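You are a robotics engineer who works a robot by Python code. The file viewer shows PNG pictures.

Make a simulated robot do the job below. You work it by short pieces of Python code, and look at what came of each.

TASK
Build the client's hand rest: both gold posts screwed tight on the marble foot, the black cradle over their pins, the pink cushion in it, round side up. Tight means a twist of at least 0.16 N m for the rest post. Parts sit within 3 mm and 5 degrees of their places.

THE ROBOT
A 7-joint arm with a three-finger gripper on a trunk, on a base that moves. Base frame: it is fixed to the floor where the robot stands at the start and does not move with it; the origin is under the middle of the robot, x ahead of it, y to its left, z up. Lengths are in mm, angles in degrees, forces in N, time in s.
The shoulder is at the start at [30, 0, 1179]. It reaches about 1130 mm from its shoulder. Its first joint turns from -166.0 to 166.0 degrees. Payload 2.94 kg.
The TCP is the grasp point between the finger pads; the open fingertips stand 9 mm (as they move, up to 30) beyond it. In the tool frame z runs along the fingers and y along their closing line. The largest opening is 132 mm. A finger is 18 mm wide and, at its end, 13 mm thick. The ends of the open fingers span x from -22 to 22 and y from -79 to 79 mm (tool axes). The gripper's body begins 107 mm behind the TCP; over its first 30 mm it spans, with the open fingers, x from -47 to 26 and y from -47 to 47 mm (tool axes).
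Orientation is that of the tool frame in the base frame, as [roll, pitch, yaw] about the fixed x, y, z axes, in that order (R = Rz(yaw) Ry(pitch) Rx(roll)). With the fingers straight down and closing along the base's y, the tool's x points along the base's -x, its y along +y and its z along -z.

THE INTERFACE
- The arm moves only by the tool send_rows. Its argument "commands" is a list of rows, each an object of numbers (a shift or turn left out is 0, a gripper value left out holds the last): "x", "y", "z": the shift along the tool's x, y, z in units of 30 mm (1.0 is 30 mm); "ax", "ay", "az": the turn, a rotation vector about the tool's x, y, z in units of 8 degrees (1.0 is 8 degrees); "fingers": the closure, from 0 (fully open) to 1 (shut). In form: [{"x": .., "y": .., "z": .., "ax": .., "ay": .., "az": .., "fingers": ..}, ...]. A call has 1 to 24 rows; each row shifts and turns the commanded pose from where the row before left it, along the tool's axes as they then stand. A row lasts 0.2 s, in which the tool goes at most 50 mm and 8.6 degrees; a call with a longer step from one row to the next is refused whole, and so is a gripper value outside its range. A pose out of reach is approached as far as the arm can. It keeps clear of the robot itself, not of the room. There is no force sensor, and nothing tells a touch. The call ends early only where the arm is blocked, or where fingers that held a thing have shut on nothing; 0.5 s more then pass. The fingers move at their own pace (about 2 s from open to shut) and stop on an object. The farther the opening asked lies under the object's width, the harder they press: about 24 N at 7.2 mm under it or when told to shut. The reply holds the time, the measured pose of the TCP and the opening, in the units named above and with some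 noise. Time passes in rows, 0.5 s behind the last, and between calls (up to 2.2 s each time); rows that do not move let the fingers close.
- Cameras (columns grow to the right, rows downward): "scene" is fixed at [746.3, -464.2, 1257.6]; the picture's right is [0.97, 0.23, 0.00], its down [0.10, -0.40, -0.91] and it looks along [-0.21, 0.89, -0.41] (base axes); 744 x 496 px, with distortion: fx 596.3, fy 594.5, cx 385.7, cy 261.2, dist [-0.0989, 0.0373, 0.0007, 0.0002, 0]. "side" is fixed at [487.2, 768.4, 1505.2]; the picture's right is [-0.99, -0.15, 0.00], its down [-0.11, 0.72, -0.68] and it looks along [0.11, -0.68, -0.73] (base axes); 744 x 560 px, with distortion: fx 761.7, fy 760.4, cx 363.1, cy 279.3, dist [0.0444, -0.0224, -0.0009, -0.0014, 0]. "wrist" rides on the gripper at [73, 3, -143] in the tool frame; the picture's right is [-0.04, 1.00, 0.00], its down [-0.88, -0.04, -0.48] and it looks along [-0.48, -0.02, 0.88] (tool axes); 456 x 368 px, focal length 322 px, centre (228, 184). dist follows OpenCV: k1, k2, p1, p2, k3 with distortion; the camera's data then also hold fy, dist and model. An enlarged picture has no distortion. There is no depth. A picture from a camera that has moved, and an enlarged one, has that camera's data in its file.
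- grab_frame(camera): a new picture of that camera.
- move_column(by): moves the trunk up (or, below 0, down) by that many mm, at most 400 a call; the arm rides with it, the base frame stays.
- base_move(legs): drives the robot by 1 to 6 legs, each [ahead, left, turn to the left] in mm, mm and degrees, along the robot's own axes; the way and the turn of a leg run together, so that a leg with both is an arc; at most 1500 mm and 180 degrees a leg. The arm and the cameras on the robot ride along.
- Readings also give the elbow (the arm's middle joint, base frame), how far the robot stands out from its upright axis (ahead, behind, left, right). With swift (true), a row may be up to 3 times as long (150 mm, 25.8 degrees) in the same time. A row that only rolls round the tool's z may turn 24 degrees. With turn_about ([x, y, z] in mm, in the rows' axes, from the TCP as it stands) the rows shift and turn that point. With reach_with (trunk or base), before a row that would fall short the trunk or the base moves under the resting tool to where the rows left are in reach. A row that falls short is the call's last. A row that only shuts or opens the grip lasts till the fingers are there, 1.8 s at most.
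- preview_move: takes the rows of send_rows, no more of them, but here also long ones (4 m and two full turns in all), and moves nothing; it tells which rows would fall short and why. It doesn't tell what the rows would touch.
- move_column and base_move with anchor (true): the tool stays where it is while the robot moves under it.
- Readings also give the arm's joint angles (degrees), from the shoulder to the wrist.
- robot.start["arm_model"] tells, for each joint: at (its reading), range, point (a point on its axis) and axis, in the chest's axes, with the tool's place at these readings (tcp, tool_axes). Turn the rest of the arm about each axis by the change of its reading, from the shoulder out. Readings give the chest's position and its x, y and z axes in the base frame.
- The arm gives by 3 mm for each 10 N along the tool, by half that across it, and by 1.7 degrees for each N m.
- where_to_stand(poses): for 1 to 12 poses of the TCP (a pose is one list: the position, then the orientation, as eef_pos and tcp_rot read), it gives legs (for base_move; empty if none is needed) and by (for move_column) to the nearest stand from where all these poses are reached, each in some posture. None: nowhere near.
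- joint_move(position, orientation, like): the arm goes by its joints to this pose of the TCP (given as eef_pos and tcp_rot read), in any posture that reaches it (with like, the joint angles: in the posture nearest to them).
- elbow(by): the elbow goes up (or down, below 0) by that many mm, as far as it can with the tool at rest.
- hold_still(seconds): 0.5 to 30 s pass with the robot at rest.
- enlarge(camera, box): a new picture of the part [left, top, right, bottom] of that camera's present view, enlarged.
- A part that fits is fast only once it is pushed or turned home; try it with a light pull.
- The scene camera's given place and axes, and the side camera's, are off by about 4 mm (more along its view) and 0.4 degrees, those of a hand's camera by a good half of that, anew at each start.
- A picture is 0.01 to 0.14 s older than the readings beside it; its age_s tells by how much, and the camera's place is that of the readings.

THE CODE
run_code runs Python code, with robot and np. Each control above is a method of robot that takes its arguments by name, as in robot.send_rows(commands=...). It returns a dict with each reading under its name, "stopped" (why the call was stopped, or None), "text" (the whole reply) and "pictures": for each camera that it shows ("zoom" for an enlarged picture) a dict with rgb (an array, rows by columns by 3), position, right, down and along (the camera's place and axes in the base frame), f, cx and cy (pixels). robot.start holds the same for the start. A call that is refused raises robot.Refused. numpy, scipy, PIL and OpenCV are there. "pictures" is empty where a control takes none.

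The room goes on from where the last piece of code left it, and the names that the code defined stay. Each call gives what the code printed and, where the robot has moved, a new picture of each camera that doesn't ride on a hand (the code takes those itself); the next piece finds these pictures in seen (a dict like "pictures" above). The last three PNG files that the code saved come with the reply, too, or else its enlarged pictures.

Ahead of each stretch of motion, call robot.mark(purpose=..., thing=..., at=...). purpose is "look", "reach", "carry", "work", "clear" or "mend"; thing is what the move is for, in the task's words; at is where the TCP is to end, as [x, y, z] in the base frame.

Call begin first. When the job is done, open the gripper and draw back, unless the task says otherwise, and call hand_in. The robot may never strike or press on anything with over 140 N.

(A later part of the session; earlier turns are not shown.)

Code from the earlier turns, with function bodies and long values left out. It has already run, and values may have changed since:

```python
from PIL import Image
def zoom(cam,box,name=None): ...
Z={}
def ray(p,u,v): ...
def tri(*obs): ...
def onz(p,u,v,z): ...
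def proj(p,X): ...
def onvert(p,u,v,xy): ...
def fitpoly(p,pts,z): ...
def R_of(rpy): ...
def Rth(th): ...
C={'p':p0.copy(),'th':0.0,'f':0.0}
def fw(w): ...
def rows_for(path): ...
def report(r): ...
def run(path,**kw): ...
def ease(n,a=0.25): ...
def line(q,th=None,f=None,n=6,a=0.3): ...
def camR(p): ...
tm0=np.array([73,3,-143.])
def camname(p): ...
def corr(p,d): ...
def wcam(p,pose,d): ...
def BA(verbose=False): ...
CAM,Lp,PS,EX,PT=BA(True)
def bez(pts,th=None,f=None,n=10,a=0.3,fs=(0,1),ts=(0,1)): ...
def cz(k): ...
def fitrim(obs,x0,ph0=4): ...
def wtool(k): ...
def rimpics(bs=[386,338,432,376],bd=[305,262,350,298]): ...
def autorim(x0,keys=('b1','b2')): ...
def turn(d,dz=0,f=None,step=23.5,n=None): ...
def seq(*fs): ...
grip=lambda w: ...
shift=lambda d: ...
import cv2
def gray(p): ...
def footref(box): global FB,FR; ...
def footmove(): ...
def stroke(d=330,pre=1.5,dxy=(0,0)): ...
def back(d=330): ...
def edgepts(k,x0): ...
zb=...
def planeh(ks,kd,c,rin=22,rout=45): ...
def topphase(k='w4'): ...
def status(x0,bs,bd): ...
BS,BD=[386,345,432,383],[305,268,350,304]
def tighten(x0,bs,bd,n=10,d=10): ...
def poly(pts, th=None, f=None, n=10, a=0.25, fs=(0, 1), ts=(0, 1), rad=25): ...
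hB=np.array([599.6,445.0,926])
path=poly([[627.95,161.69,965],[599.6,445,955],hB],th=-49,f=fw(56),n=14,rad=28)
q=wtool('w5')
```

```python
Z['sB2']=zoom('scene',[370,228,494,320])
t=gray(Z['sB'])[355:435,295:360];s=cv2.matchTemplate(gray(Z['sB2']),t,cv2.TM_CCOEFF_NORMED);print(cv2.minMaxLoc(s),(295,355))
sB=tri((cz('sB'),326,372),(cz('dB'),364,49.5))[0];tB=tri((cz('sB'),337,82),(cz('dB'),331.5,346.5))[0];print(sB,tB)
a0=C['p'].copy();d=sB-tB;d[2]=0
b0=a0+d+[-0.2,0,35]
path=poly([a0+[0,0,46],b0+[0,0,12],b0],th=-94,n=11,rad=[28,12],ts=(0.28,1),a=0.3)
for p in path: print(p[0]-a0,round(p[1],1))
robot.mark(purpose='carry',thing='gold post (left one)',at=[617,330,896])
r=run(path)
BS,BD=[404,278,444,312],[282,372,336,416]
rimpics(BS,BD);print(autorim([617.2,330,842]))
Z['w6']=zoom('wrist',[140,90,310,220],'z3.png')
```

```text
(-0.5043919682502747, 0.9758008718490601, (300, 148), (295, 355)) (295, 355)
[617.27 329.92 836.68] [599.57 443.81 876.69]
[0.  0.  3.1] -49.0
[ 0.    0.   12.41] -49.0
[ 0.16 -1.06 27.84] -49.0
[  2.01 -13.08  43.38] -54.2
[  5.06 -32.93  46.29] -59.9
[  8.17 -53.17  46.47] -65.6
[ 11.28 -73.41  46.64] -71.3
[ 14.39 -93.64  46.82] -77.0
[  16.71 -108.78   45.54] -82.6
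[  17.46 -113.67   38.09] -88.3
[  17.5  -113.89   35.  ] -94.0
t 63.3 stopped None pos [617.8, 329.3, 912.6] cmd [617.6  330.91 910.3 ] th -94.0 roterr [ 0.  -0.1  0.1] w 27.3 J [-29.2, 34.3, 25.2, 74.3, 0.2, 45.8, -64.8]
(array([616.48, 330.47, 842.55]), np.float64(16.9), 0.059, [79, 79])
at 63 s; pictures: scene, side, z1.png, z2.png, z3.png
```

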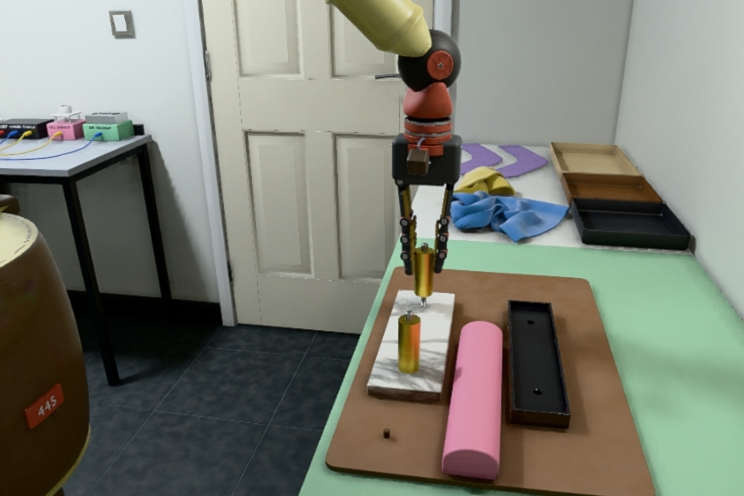

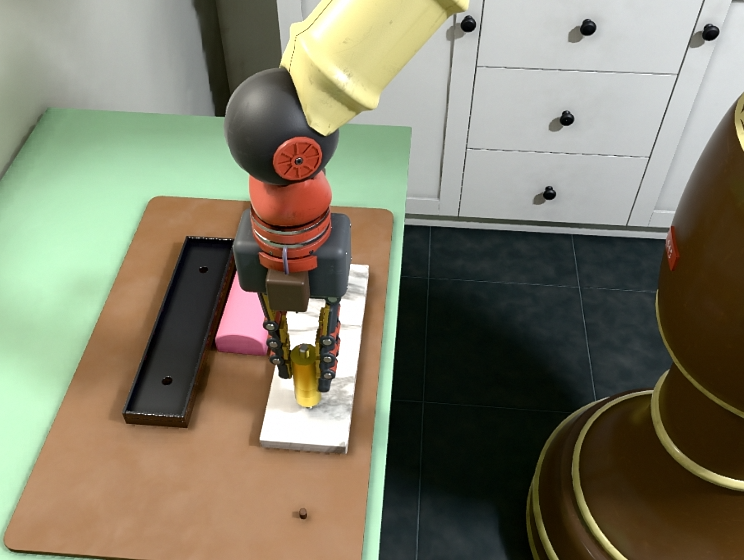

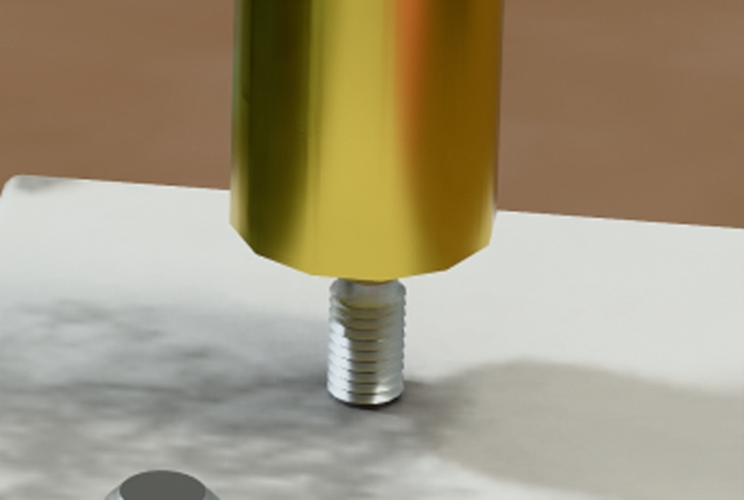

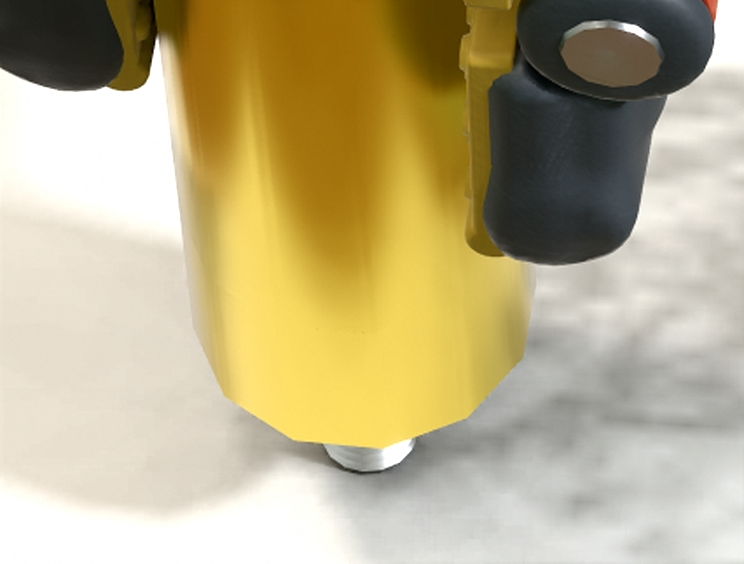

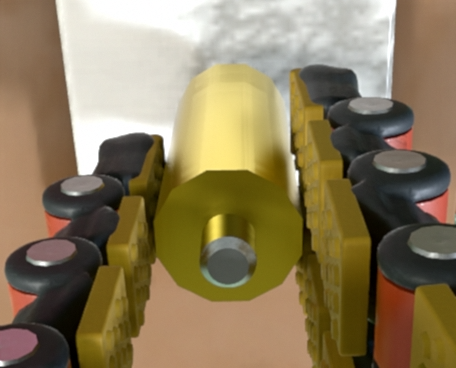

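```python
r=run(line(C['p']+[0.35,-0.45,-10],n=4))
BS,BD=[404,284,444,318],[283,378,337,422]
rimpics(BS,BD);a=autorim([616.9,330,833]);print(a)
if a[0][2]<834:
    r=run(line(C['p']+[0,0,825.0-a[0][2]],n=3))
    rimpics(BS,BD);a=autorim([616.9,330,828]);print(a)
Z['w6']=zoom('wrist',[140,90,310,220],'z3.png')
```

```text
t 64.4 stopped None pos [618.9, 330.0, 901.9] cmd [617.95 330.46 900.3 ] th -94.0 roterr [ 0.1  0.1 -0.1] w 27.3 J [-29.2, 35.0, 25.5, 74.1, 0.0, 45.0, -64.9]
(array([617.02, 330.18, 832.79]), np.float64(17.9), 0.054, [79, 79])
t 65.2 stopped None pos [619.4, 329.2, 897.0] cmd [617.95 330.46 892.51] th -94.0 roterr [-0.2  0.1 -0.1] w 27.3 J [-29.2, 35.6, 25.5, 73.7, 0.0, 44.8, -65.0]
(array([616.98, 329.8 , 827.8 ]), np.float64(16.9), 0.087, [79, 79])
at 65 s; pictures: scene, side, z1.png, z2.png, z3.png
```

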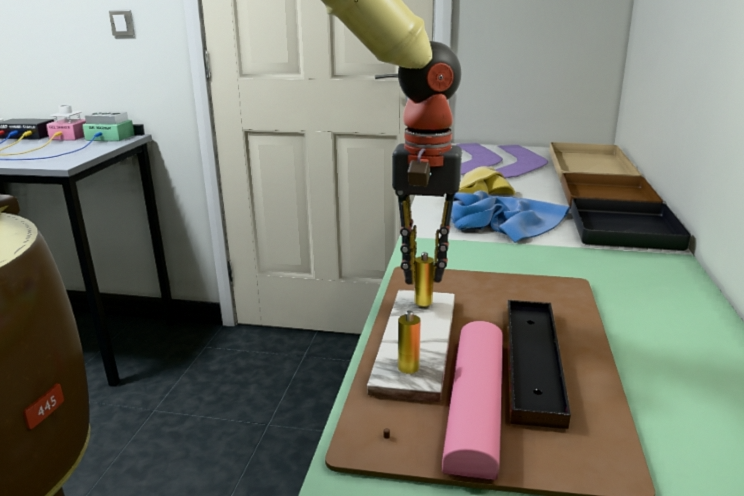

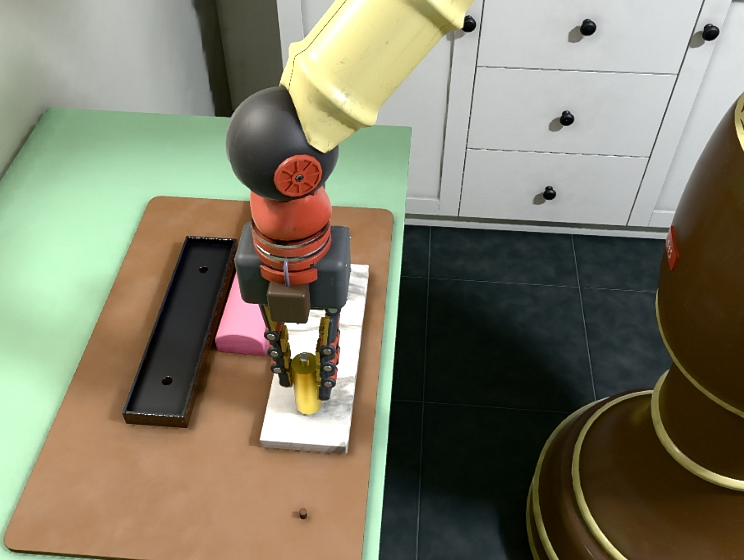

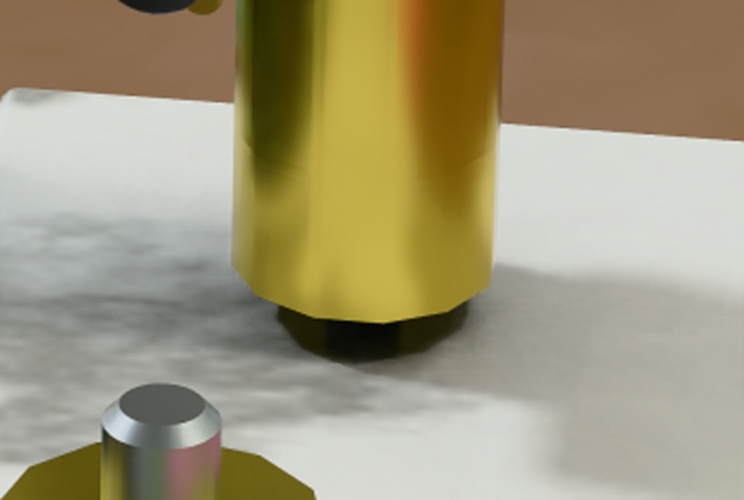

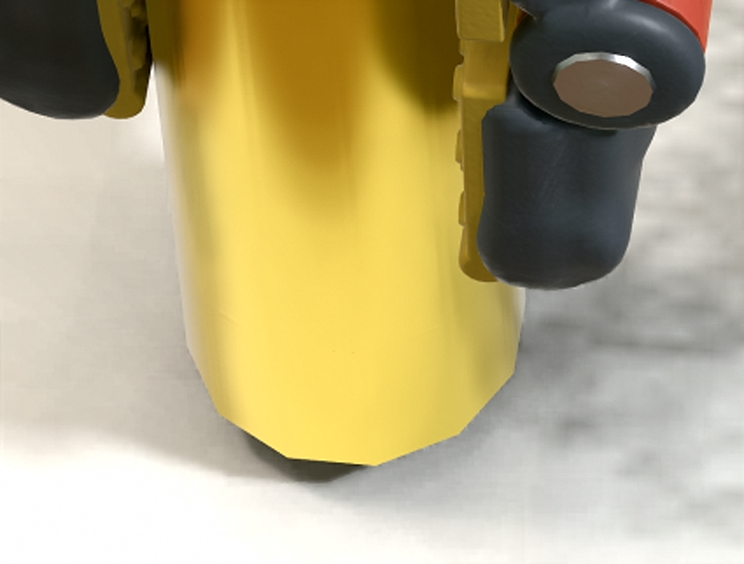

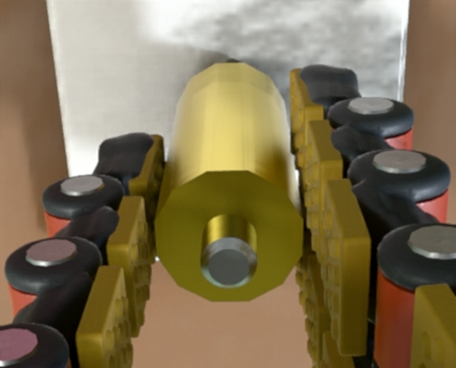

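```python
FB=[364,350,450,406];FR=zoom('scene',FB)
def footmove():
    p=zoom('scene',FB);a=gray(FR);b=gray(p);m=110
    t=a[m:-m,m:-m];s=cv2.matchTemplate(b,t,cv2.TM_CCOEFF_NORMED);_,mx,_,loc=cv2.minMaxLoc(s)
    return (np.array(loc)-m)*750/p['f'],round(mx,3)
robot.mark(purpose='work',thing='gold post (left one)',at=[617,330,891])
def check(d):
    global zb
    e=d/360*1.25
    a,fm=status([616.9,329.9,zb-e],BS,BD)
    ok=(not r['stopped']) and abs(zb-a[0][2]-e)<0.35 and np.abs(fm[0]).max()<1.5
    zb=a[0][2]
    if not ok: print('halt')
    return ok
zb=827.8
r=run(turn(229,step=23.7))
if check(229):
    for i in range(3):
        r=run(seq(lambda:shift([0,0,2.0]),lambda:grip(42),lambda:turn(-330,step=23.7))) if i==0 else back()
        if r['stopped']: break
        r=stroke(pre=1.25)
        if not check(330): break
```

```text
t 67.8 stopped None pos [618.2, 330.5, 895.7] cmd [617.95 330.46 892.51] th 135.0 roterr [ 0.2  0.2 -0.3] w 27.3 J [-29.2, 35.3, 26.2, 73.4, 0.4, 44.6, 163.6]
(array([617.13, 329.77, 827.01]), np.float64(29.8), 0.054, [79, 79]) phase+th 14.8 foot (array([0., 0.]), 0.999)
t 72.2 stopped None pos [617.7, 330.5, 894.3] cmd [617.95 330.46 894.51] th -195.0 roterr [-0.3 -0.2 -0.2] w 41.6 J [-29.3, 35.2, 26.8, 72.8, -0.3, 45.1, -165.7]
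t 76.8 stopped None pos [618.2, 329.7, 893.5] cmd [617.95 330.46 893.26] th 135.0 roterr [0.2 0.1 0.2] w 27.1 J [-29.1, 35.5, 25.8, 74.0, 0.4, 44.3, 164.0]
(array([617.18, 329.67, 825.88]), np.float64(0.2), 0.064, [79, 79]) phase+th 15.2 foot (array([0.15, 0.15]), 0.999)
t 81.2 stopped None pos [618.7, 329.0, 893.6] cmd [617.95 330.46 893.26] th -195.0 roterr [-0.  -0.2 -0.2] w 42.5 J [-29.1, 36.4, 24.3, 74.6, 0.2, 44.6, -166.2]
t 85.6 stopped None pos [618.6, 330.6, 893.4] cmd [617.95 330.46 892.01] th 135.0 roterr [0.2 0.  0.3] w 26.6 J [-29.1, 35.7, 25.6, 74.1, 0.4, 44.3, 164.1]
(array([617.27, 329.57, 824.73]), np.float64(29.8), 0.061, [79, 79]) phase+th 14.8 foot (array([0.  , 0.15]), 0.999)
t 89.7 stopped None pos [618.0, 328.4, 893.1] cmd [617.95 330.46 892.01] th -195.0 roterr [-0.1  0.  -0.3] w 42.1 J [-29.2, 35.3, 26.4, 73.4, -0.1, 44.5, -166.0]
t 94.1 stopped None pos [617.6, 329.8, 892.4] cmd [617.95 330.46 890.76] th 135.0 roterr [-0.1 -0.1  0.1] w 27.2 J [-29.2, 35.2, 27.1, 72.9, 0.0, 44.4, 164.3]
(array([617.3 , 329.45, 823.59]), np.float64(29.9), 0.049, [79, 79]) phase+th 14.9 foot (array([0.15, 0.29]), 0.999)
at 94 s; pictures: scene, side, z1.png, z2.png, z3.png
```

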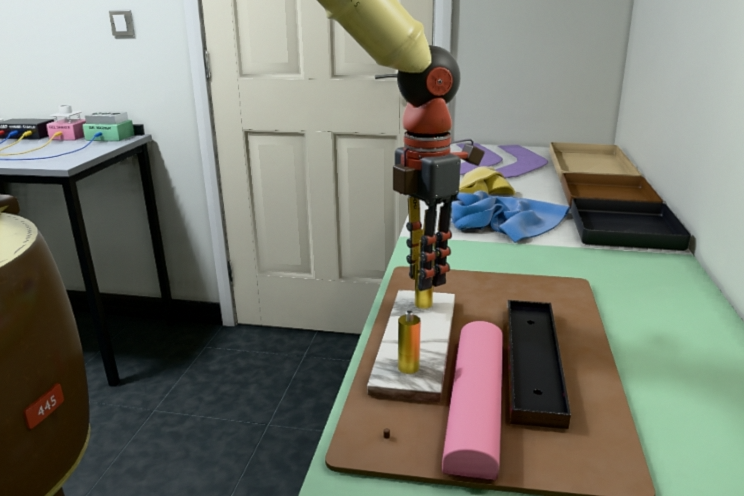

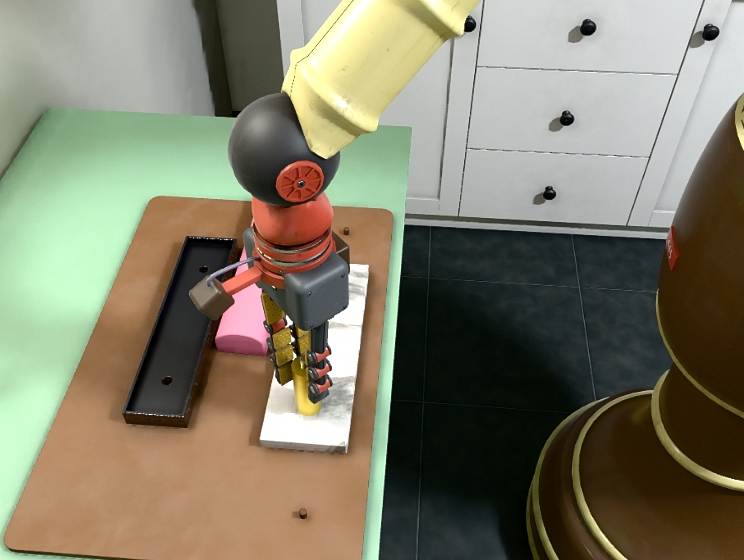

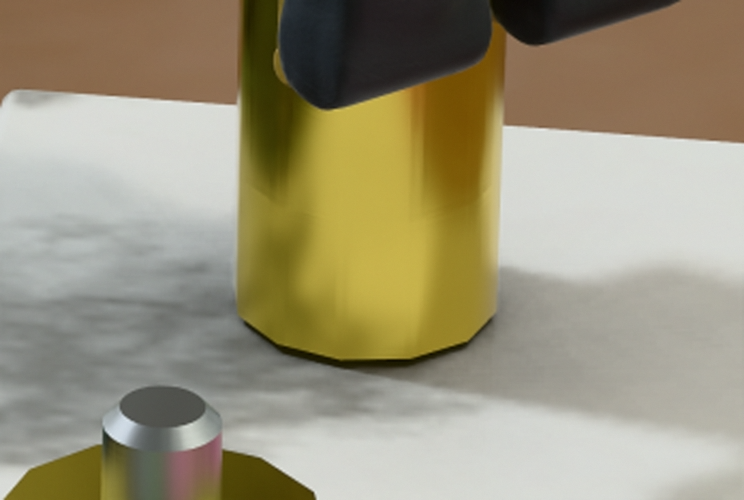

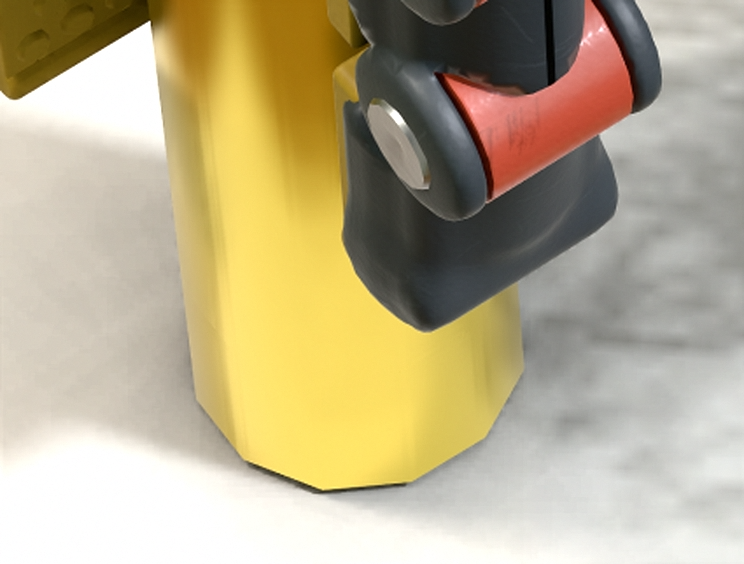

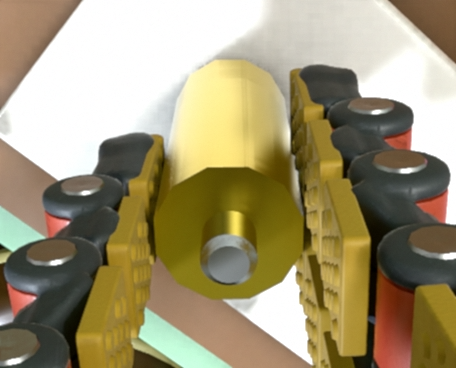

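```python
r=back(300)
r=run(seq(lambda:grip(0),lambda:shift([0,0,-2.5]),lambda:turn(218,step=23.7)))
a,fm=status([617.3,329.5,822.9],BS,BD)
ph=a[1];still=0
for i in range(6):
    if np.abs(fm[0]).max()>1.5 or r['stopped']: break
    r=run(turn(13,n=2));a,fm=status([617.3,329.5,822.8],BS,BD)
    moved=(ph-a[1]+7)%30-7;ph=a[1];print('post turned',round(moved,1))
    still=still+1 if moved<1.5 else 0
    if still>=2: break
```

```text
t 98.1 stopped None pos [617.9, 329.4, 891.4] cmd [617.95 330.46 890.76] th -165.0 roterr [-0.2  0.  -0.3] w 41.7 J [-29.2, 35.1, 27.4, 72.5, -0.1, 44.8, -136.1]
t 101.8 stopped None pos [617.4, 329.4, 890.7] cmd [617.95 330.46 888.26] th 53.0 roterr [-0.1  0.2 -0.7] w 26.8 J [-29.1, 36.1, 25.5, 73.9, 0.4, 44.2, 81.2]
(array([617.31, 329.42, 822.84]), np.float64(21.4), 0.052, [79, 79]) phase+th 14.4 foot (array([0.  , 0.29]), 0.999)
t 102.6 stopped None pos [617.5, 329.4, 890.3] cmd [617.95 330.46 888.26] th 66.0 roterr [ 0.2 -0.1 -0.7] w 27.1 J [-29.3, 36.2, 25.5, 73.8, -0.1, 44.4, 94.7]
(array([617.33, 329.4 , 822.81]), np.float64(17.7), 0.058, [79, 79]) phase+th 23.7 foot (array([0.  , 0.29]), 0.999)
post turned 3.7
t 103.4 stopped None pos [618.6, 329.7, 890.3] cmd [617.95 330.46 888.26] th 79.0 roterr [ 0.1 -0.2 -0.8] w 27.1 J [-29.2, 36.2, 25.5, 73.7, 0.0, 44.4, 107.4]
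(array([617.32, 329.4 , 822.82]), np.float64(17.6), 0.061, [79, 79]) phase+th 6.6 foot (array([0.  , 0.29]), 0.999)
post turned 0.1
t 104.1 stopped None pos [619.2, 329.5, 889.8] cmd [617.95 330.46 888.26] th 92.0 roterr [ 0.  -0.  -0.3] w 27.1 J [-29.2, 36.0, 25.7, 73.9, 0.1, 44.1, 120.8]
(array([617.34, 329.4 , 822.82]), np.float64(17.7), 0.061, [79, 79]) phase+th 19.7 foot (array([0.  , 0.29]), 0.999)
post turned -0.1
at 104 s; pictures: scene, side, z1.png, z2.png, z3.png
```

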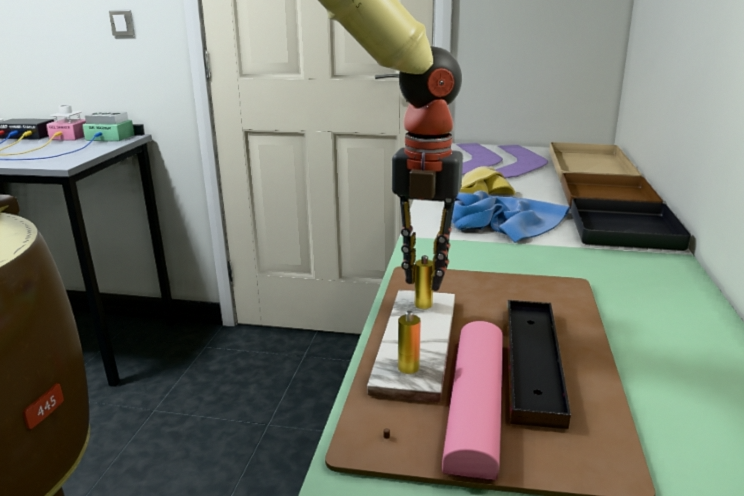

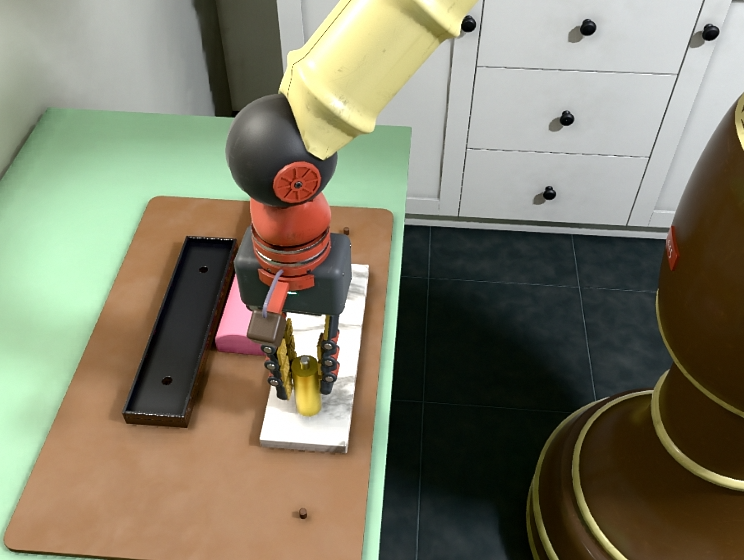

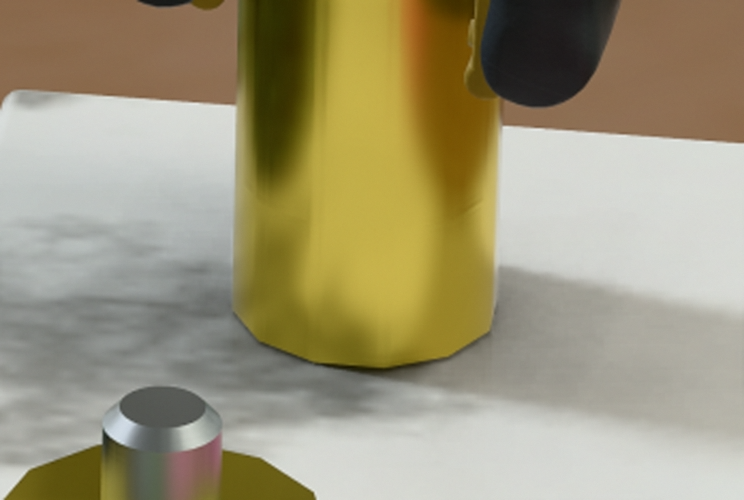

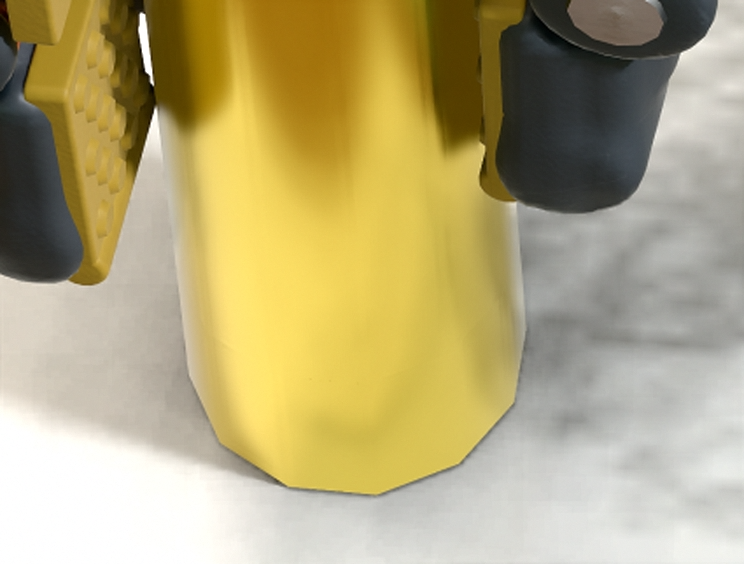

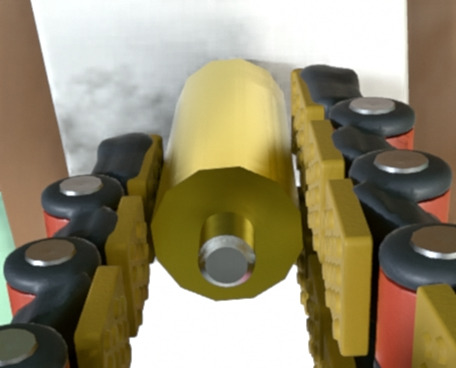

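```python
hA_,hB_=PT['holeA'],PT['holeB'];cc=(hA_+hB_)/2;ax=(hB_-hA_);ax[2]=0;ax/=np.linalg.norm(ax);lat=np.array([ax[1],-ax[0],0]);print(cc,np.degrees(np.arctan2(ax[1],ax[0])))
loc=lambda X:np.array([(X-cc)@lat,(X-cc)@ax,X[2]])
for k in ('cA_l','cA_r','cB_l','cB_r','mA_r','mB_r'): print(k,loc(PT[k]))
for z in (806.8,807.8):
    print(z,[loc(onz(cz(k),u,v,z)) for k,u,v in (('sC',98,426),('sC',316,451),('dC',474,149),('dC',678,165))])
def onplane(p,u,v,X0,n):
    o,d=ray(p,u,v);return o+d*((X0-o)@n)/(d@n)
Z['cu']=zoom('scene',[434,436,510,488],'z1.png')
Image.fromarray(Z['dC']['rgb'][20:200,430:730]).resize((1200,720),Image.LANCZOS).save('z2.png')
```

```text
[783.51 234.01 818.87] 93.82274386633705
cA_l [ -33.06 -134.47  827.4 ]
cA_r [  32.82 -134.06  827.55]
cB_l [-33.11 134.16 827.44]
cB_r [ 32.78 134.5  827.44]
mA_r [-114.48 -106.92  822.04]
mB_r [-114.92  151.61  821.95]
806.8 [array([-102.77, -226.19,  806.8 ]), array([ -47.93, -225.8 ,  806.8 ]), array([-43.58,  32.46, 806.8 ]), array([-97.7 ,  33.02, 806.8 ])]
807.8 [array([-102.73, -227.22,  807.8 ]), array([ -48.01, -226.83,  807.8 ]), array([-43.89,  33.21, 807.8 ]), array([-97.94,  33.77, 807.8 ])]
at 104 s; pictures: z1.png, z2.png
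```

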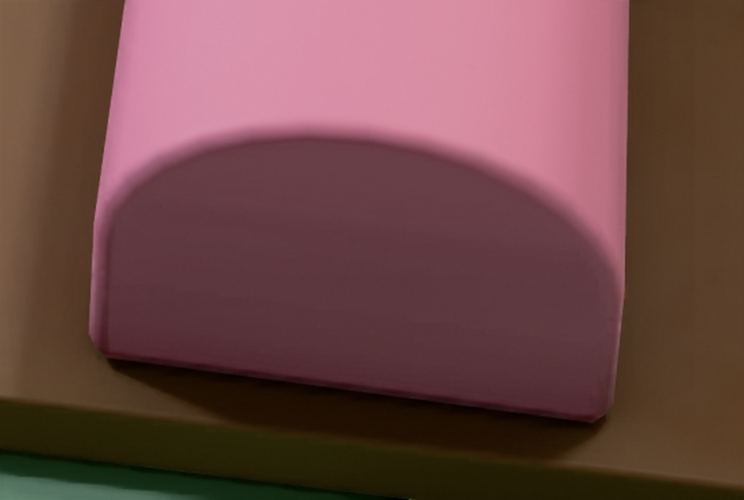

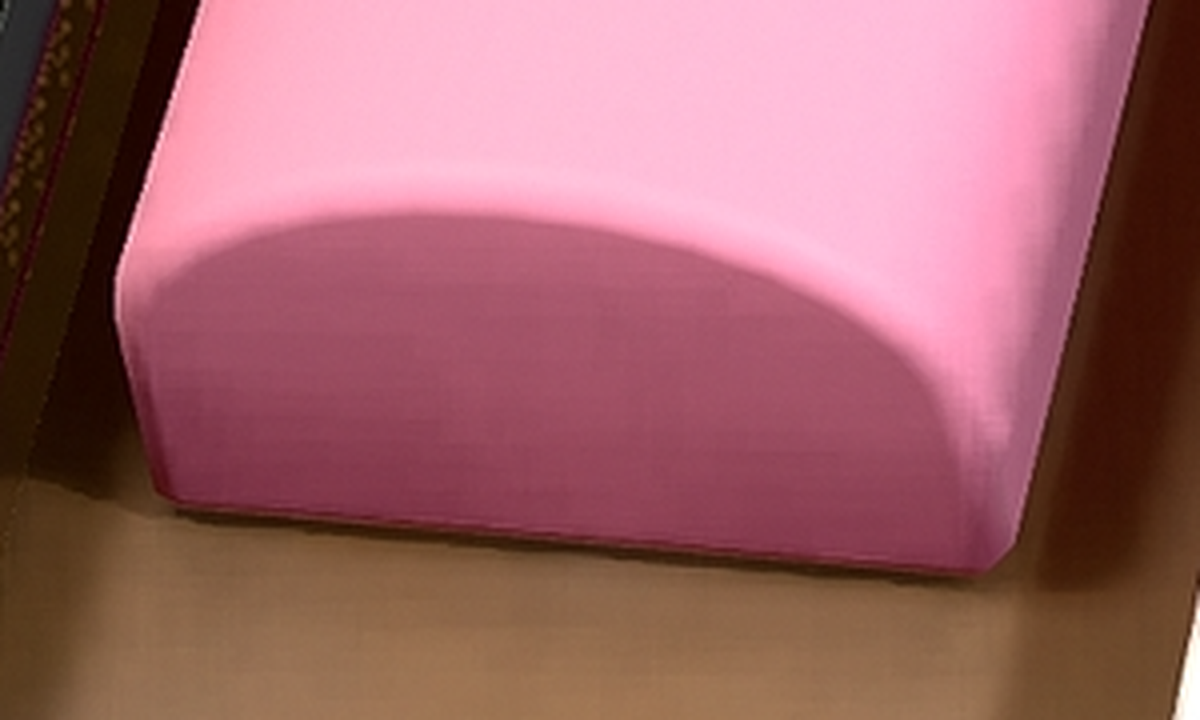

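```python
for u,v in ((89,338),(104,353),(108,228),(93,228),(130,185),(200,148),(340,133),(500,172),(590,240),(624,295),(610,300),(612,400),(598,417)):
    print(loc(onplane(cz('cu'),u,v,cc-227.5*ax,ax)))
print()
for u,v in ((155,487),(175,500),(115,310),(150,310),(480,200),(940,400),(970,570),(1017,540)):
    print(loc(onplane(cz('dC'),430+u/4,20+v/4,cc+34*ax,ax)))
print(loc(onplane(cz('sC'),607,243,cc-134.5*ax,ax)),loc(onplane(cz('sC'),369,220,cc-134.5*ax,ax)),loc(onplane(cz('dC'),337,481,cc+134.5*ax,ax)),loc(onplane(cz('dC'),72,461,cc+134.5*ax,ax)))
print(loc(onplane(cz('sC'),611,211,cc-134.5*ax,ax)),loc(onplane(cz('dC'),330,456,cc+134.5*ax,ax)))
print('inner',[loc(onz(cz(k),u,v,828)) for k,u,v in (('dC',68,404),('dC',314,423),('dD',96,307),('dD',316,320))])
```

```text
[-104.32 -227.5   811.44]
[-102.59 -227.5   809.54]
[-102.84 -227.5   827.45]
[-104.47 -227.5   827.2 ]
[-100.69 -227.5   833.84]
[ -93.38 -227.5   840.09]
[ -78.59 -227.5   844.34]
[ -61.41 -227.5   841.48]
[ -51.32 -227.5   833.55]
[ -47.19 -227.5   826.47]
[ -48.6  -227.5   825.55]
[ -47.34 -227.5   811.5 ]
[ -48.64 -227.5   808.85]

[-43.26  34.   811.83]
[-44.4   34.   810.58]
[-43.34  34.   830.26]
[-45.66  34.   830.51]
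[-68.84  34.   844.15]
[-96.49  34.   826.81]
[-96.65  34.   809.02]
[-100.09   34.    812.59]
[  33.19 -134.5   807.5 ] [ -32.48 -134.5   806.79] [-32.69 134.5  806.95] [ 32.79 134.5  806.82]
[  32.9  -134.5   818.73] [-32.92 134.5  818.  ]
inner [array([ 29.59, 131.86, 828.  ]), array([-30.19, 131.99, 828.  ]), array([  28.69, -130.78,  828.  ]), array([ -29.81, -130.86,  828.  ])]
at 104 s; pictures: none, as the robot has not moved
```

```python
robot.mark(purpose='clear',thing='gold post (left one)',at=[618,330,955])
gC=cc+47*ax;hC=np.r_[gC[:2]+[0.4,1.2],880]
r=run([(C['p'].copy(),C['th'],fw(48))])
path=poly([np.r_[C['p'][:2],965],np.r_[hC[:2],945],hC],th=86.18,f=fw(86),n=13,rad=[26,55])
for p,rw in zip(path,rows_for(path)): print(p[0],round(p[1],1),round(30*np.linalg.norm([rw['x'],rw['y'],rw['z']])))
print(robot.preview_move(commands=rows_for(path+[(np.r_[hC[:2],836],86.18,0.3)]))['text'])
robot.mark(purpose='reach',thing='black cradle',at=[gC[0],gC[1],838])
r=run(path)
Z['w7']=robot.grab_frame(camera='wrist')['pictures']['wrist']
Image.fromarray(Z['w7']['rgb']).resize((912,736),Image.LANCZOS).save('z3.png')
Z['g7']=zoom('scene',[470,250,590,350],'z1.png')
Z['g8']=zoom('side',[110,270,250,390],'z2.png')
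print(Z['w7']['position']-Rth(C['th'])@tm0)
```

```text
t 105.2 stopped None pos [618.5, 329.7, 889.0] cmd [617.95 330.46 888.26] th 92.0 roterr [ 0.1 -0.  -0.2] w 48.4 J [-29.2, 36.1, 25.7, 73.8, 0.0, 44.1, 121.0]
[617.95 330.46 892.73] 91.6 4
[617.95 330.46 906.13] 91.1 13
[617.95 330.46 928.46] 90.7 22
[622.84 329.   956.37] 90.2 28
[649.06 321.22 961.18] 89.8 28
[676.7  313.01 957.78] 89.3 29
[704.34 304.8  954.39] 88.9 29
[731.97 296.6  950.93] 88.4 29
[758.04 288.86 941.38] 88.0 29
[775.7  283.61 919.53] 87.5 29
[780.48 282.19 897.86] 87.1 22
[780.78 282.11 884.47] 86.6 13
[780.78 282.11 880.  ] 86.2 4
every row is in reach
t 108.3 stopped None pos [781.0, 281.3, 880.5] cmd [780.78 282.11 880.  ] th 86.2 roterr [ 0.   -0.1   0.22] w 86.6 J [-20.5, 58.1, 14.1, 47.9, 0.1, 59.5, 106.7]
[781.97 282.06 881.5 ]
at 108 s; pictures: scene, side, z3.png, z1.png, z2.png
```

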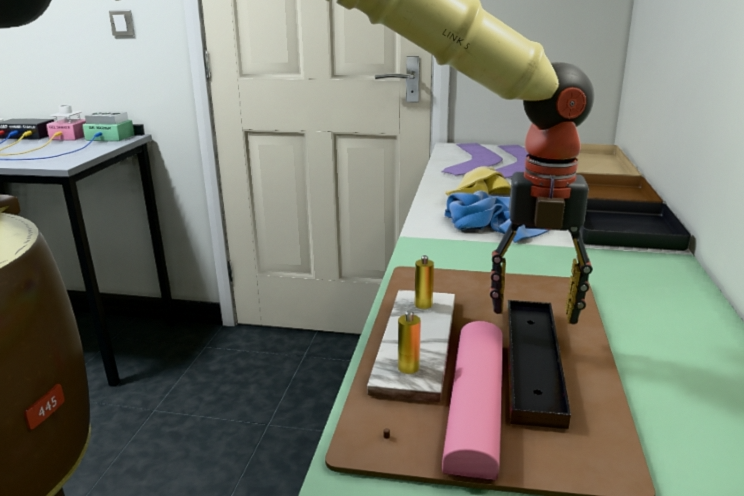

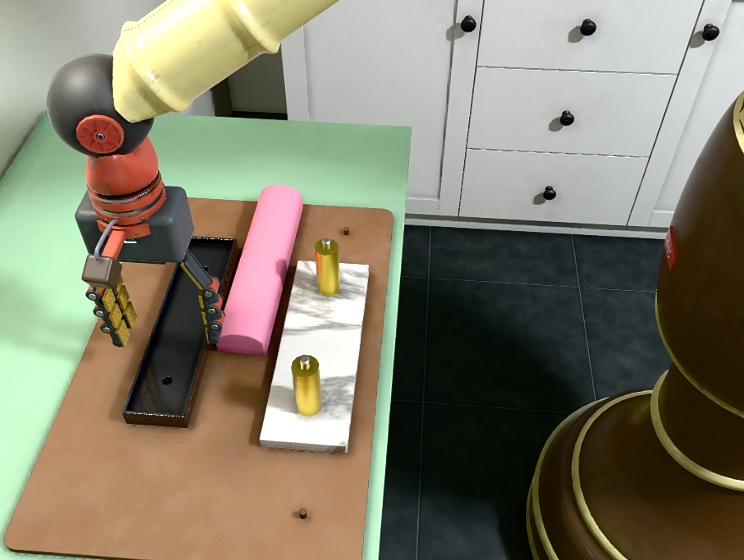

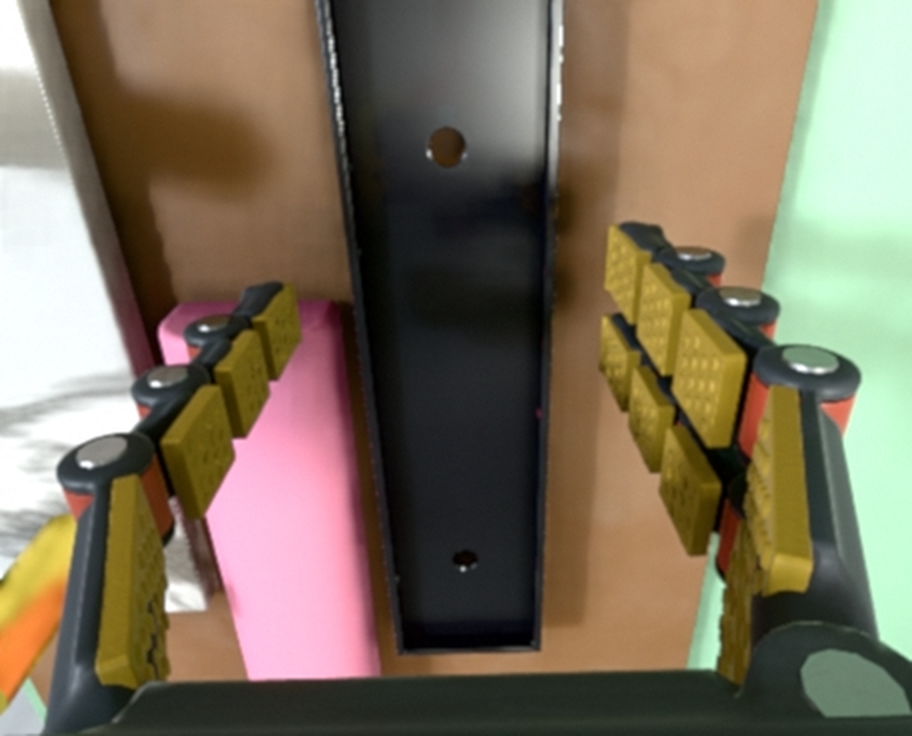

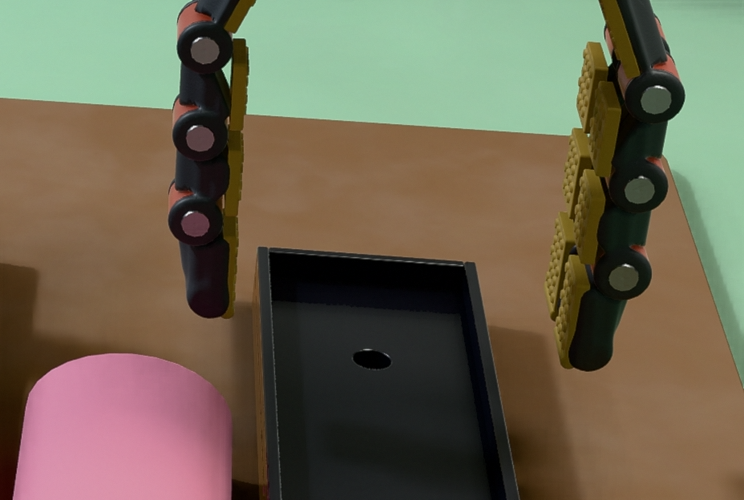

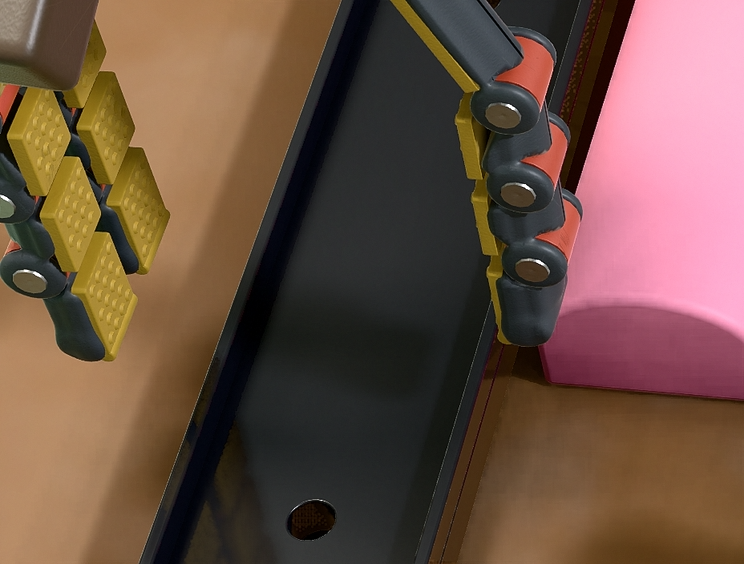

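```python
def trioff(*obs):
    oo=[]
    for k,u,v,off in obs:
        q=dict(cz(k));q['position']=q['position']-off;oo.append((q,u,v))
    return tri(*oo)
for s_,d_,h in (((195.5,224),(532,270),11.5),((199.5,138),(516,195),11.5),((623,277.5),(27,280),24.5),((566,368),(112,361),22),((231,318),(503,345),9)):
    X,e=trioff(('g7',*s_,-h*ax),('g8',*d_,h*ax));print(loc(X),e)
q=wtool('w7')
for zz in (61,62,63): print(onz(q,446.5/2,147.5/2,zz),onz(q,465/2,560/2,zz))
Z['p1']=zoom('scene',[392,250,444,325],'z1.png')
Z['p2']=zoom('side',[308,232,346,260],'z2.png')
Z['p3']=zoom('side',[284,348,328,382],'z3.png')
```

```text
[-56.14  47.01 884.47] [0.02, 0.02]
[-56.74  47.26 910.51] [0.21, 0.21]
[ 55.34  46.92 884.76] [0.31, 0.31]
[ 44.3   47.33 854.31] [0.23, 0.23]
[-44.33  47.91 854.19] [0.16, 0.16]
[37.24  0.1  61.  ] [-133.58   -0.     61.  ]
[37.07  0.08 62.  ] [-134.58   -0.02   62.  ]
[36.91  0.06 63.  ] [-135.59   -0.04   63.  ]
at 108 s; pictures: z1.png, z2.png, z3.png
```

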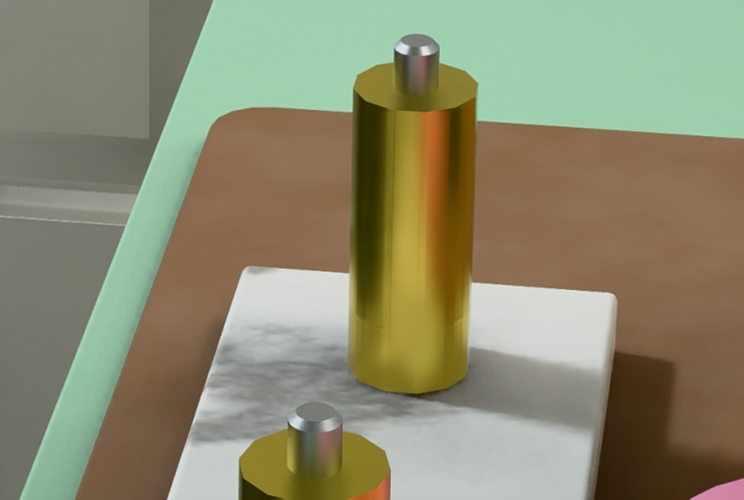

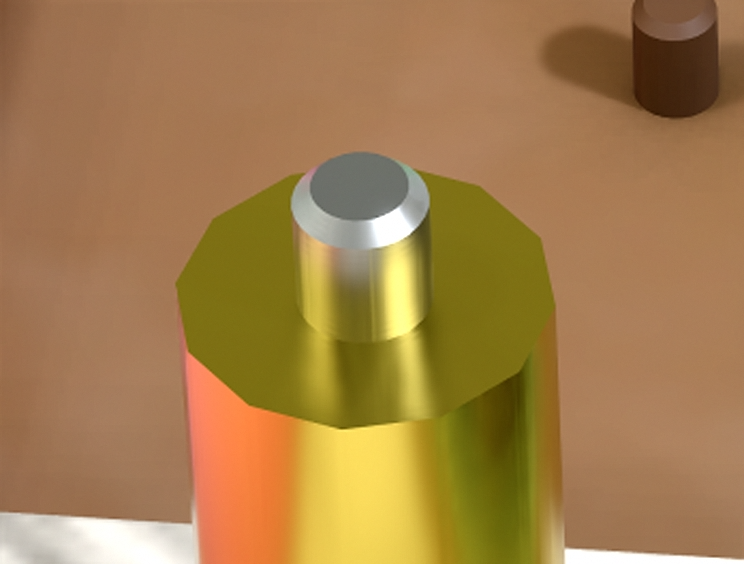

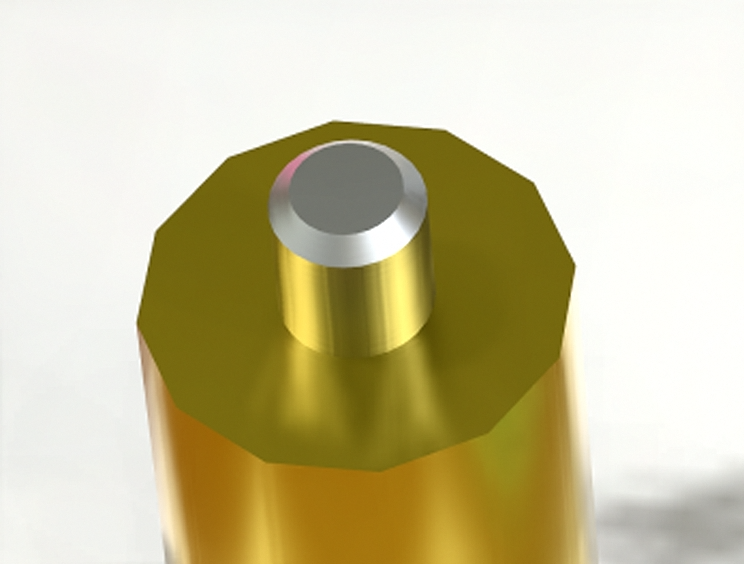

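```python
pA,e=tri((cz('p1'),315,411),(cz('p2'),359.5,186));print(pA,e)
pB,e=tri((cz('p1'),416.5,40.5),(cz('p3'),346.5,188.5));print(pB,e,np.linalg.norm(pB-pA),np.degrees(np.arctan2(*(pB-pA)[1::-1])))
r=run(seq(lambda:line(np.r_[C['p'][:2]+[0,0.4],838.3],f=fw(80),n=5,a=0.35),lambda:grip(50)))
Z['w8']=robot.grab_frame(camera='wrist')['pictures']['wrist']
zC=C['p'].copy()
if not r['stopped'] and 61<r['gripper_width']<69:
    robot.mark(purpose='carry',thing='black cradle',at=[620,292,924])
    r=run(line(C['p']+[0,0,30],n=4,a=0.4))
Z['w9']=robot.grab_frame(camera='wrist')['pictures']['wrist']
Image.fromarray(np.hstack([Z['w8']['rgb'],Z['w9']['rgb']])).resize((1824,736),Image.LANCZOS).save('z3.png')
Z['g7']=zoom('scene',[440,270,640,440],'z1.png')
Z['g8']=zoom('side',[90,210,290,440],'z2.png')
```

```text
[627.84 160.18 904.24] [0.16, 0.16]
[617.21 329.34 904.07] [0.13, 0.13] 169.5005782290464 93.59865123439747
t 110.6 stopped None pos [781.8, 281.7, 839.5] cmd [780.78 282.51 838.3 ] th 86.2 roterr [ 0.3  -0.3   0.12] w 66.0 J [-20.5, 61.7, 14.4, 46.1, -0.1, 57.7, 106.8]
t 111.7 stopped None pos [781.5, 280.9, 868.1] cmd [780.78 282.51 868.3 ] th 86.2 roterr [0.2  0.   0.12] w 65.6 J [-20.5, 59.1, 14.1, 47.4, 0.2, 59.2, 106.7]
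at 112 s; pictures: scene, side, z3.png, z1.png, z2.png
```

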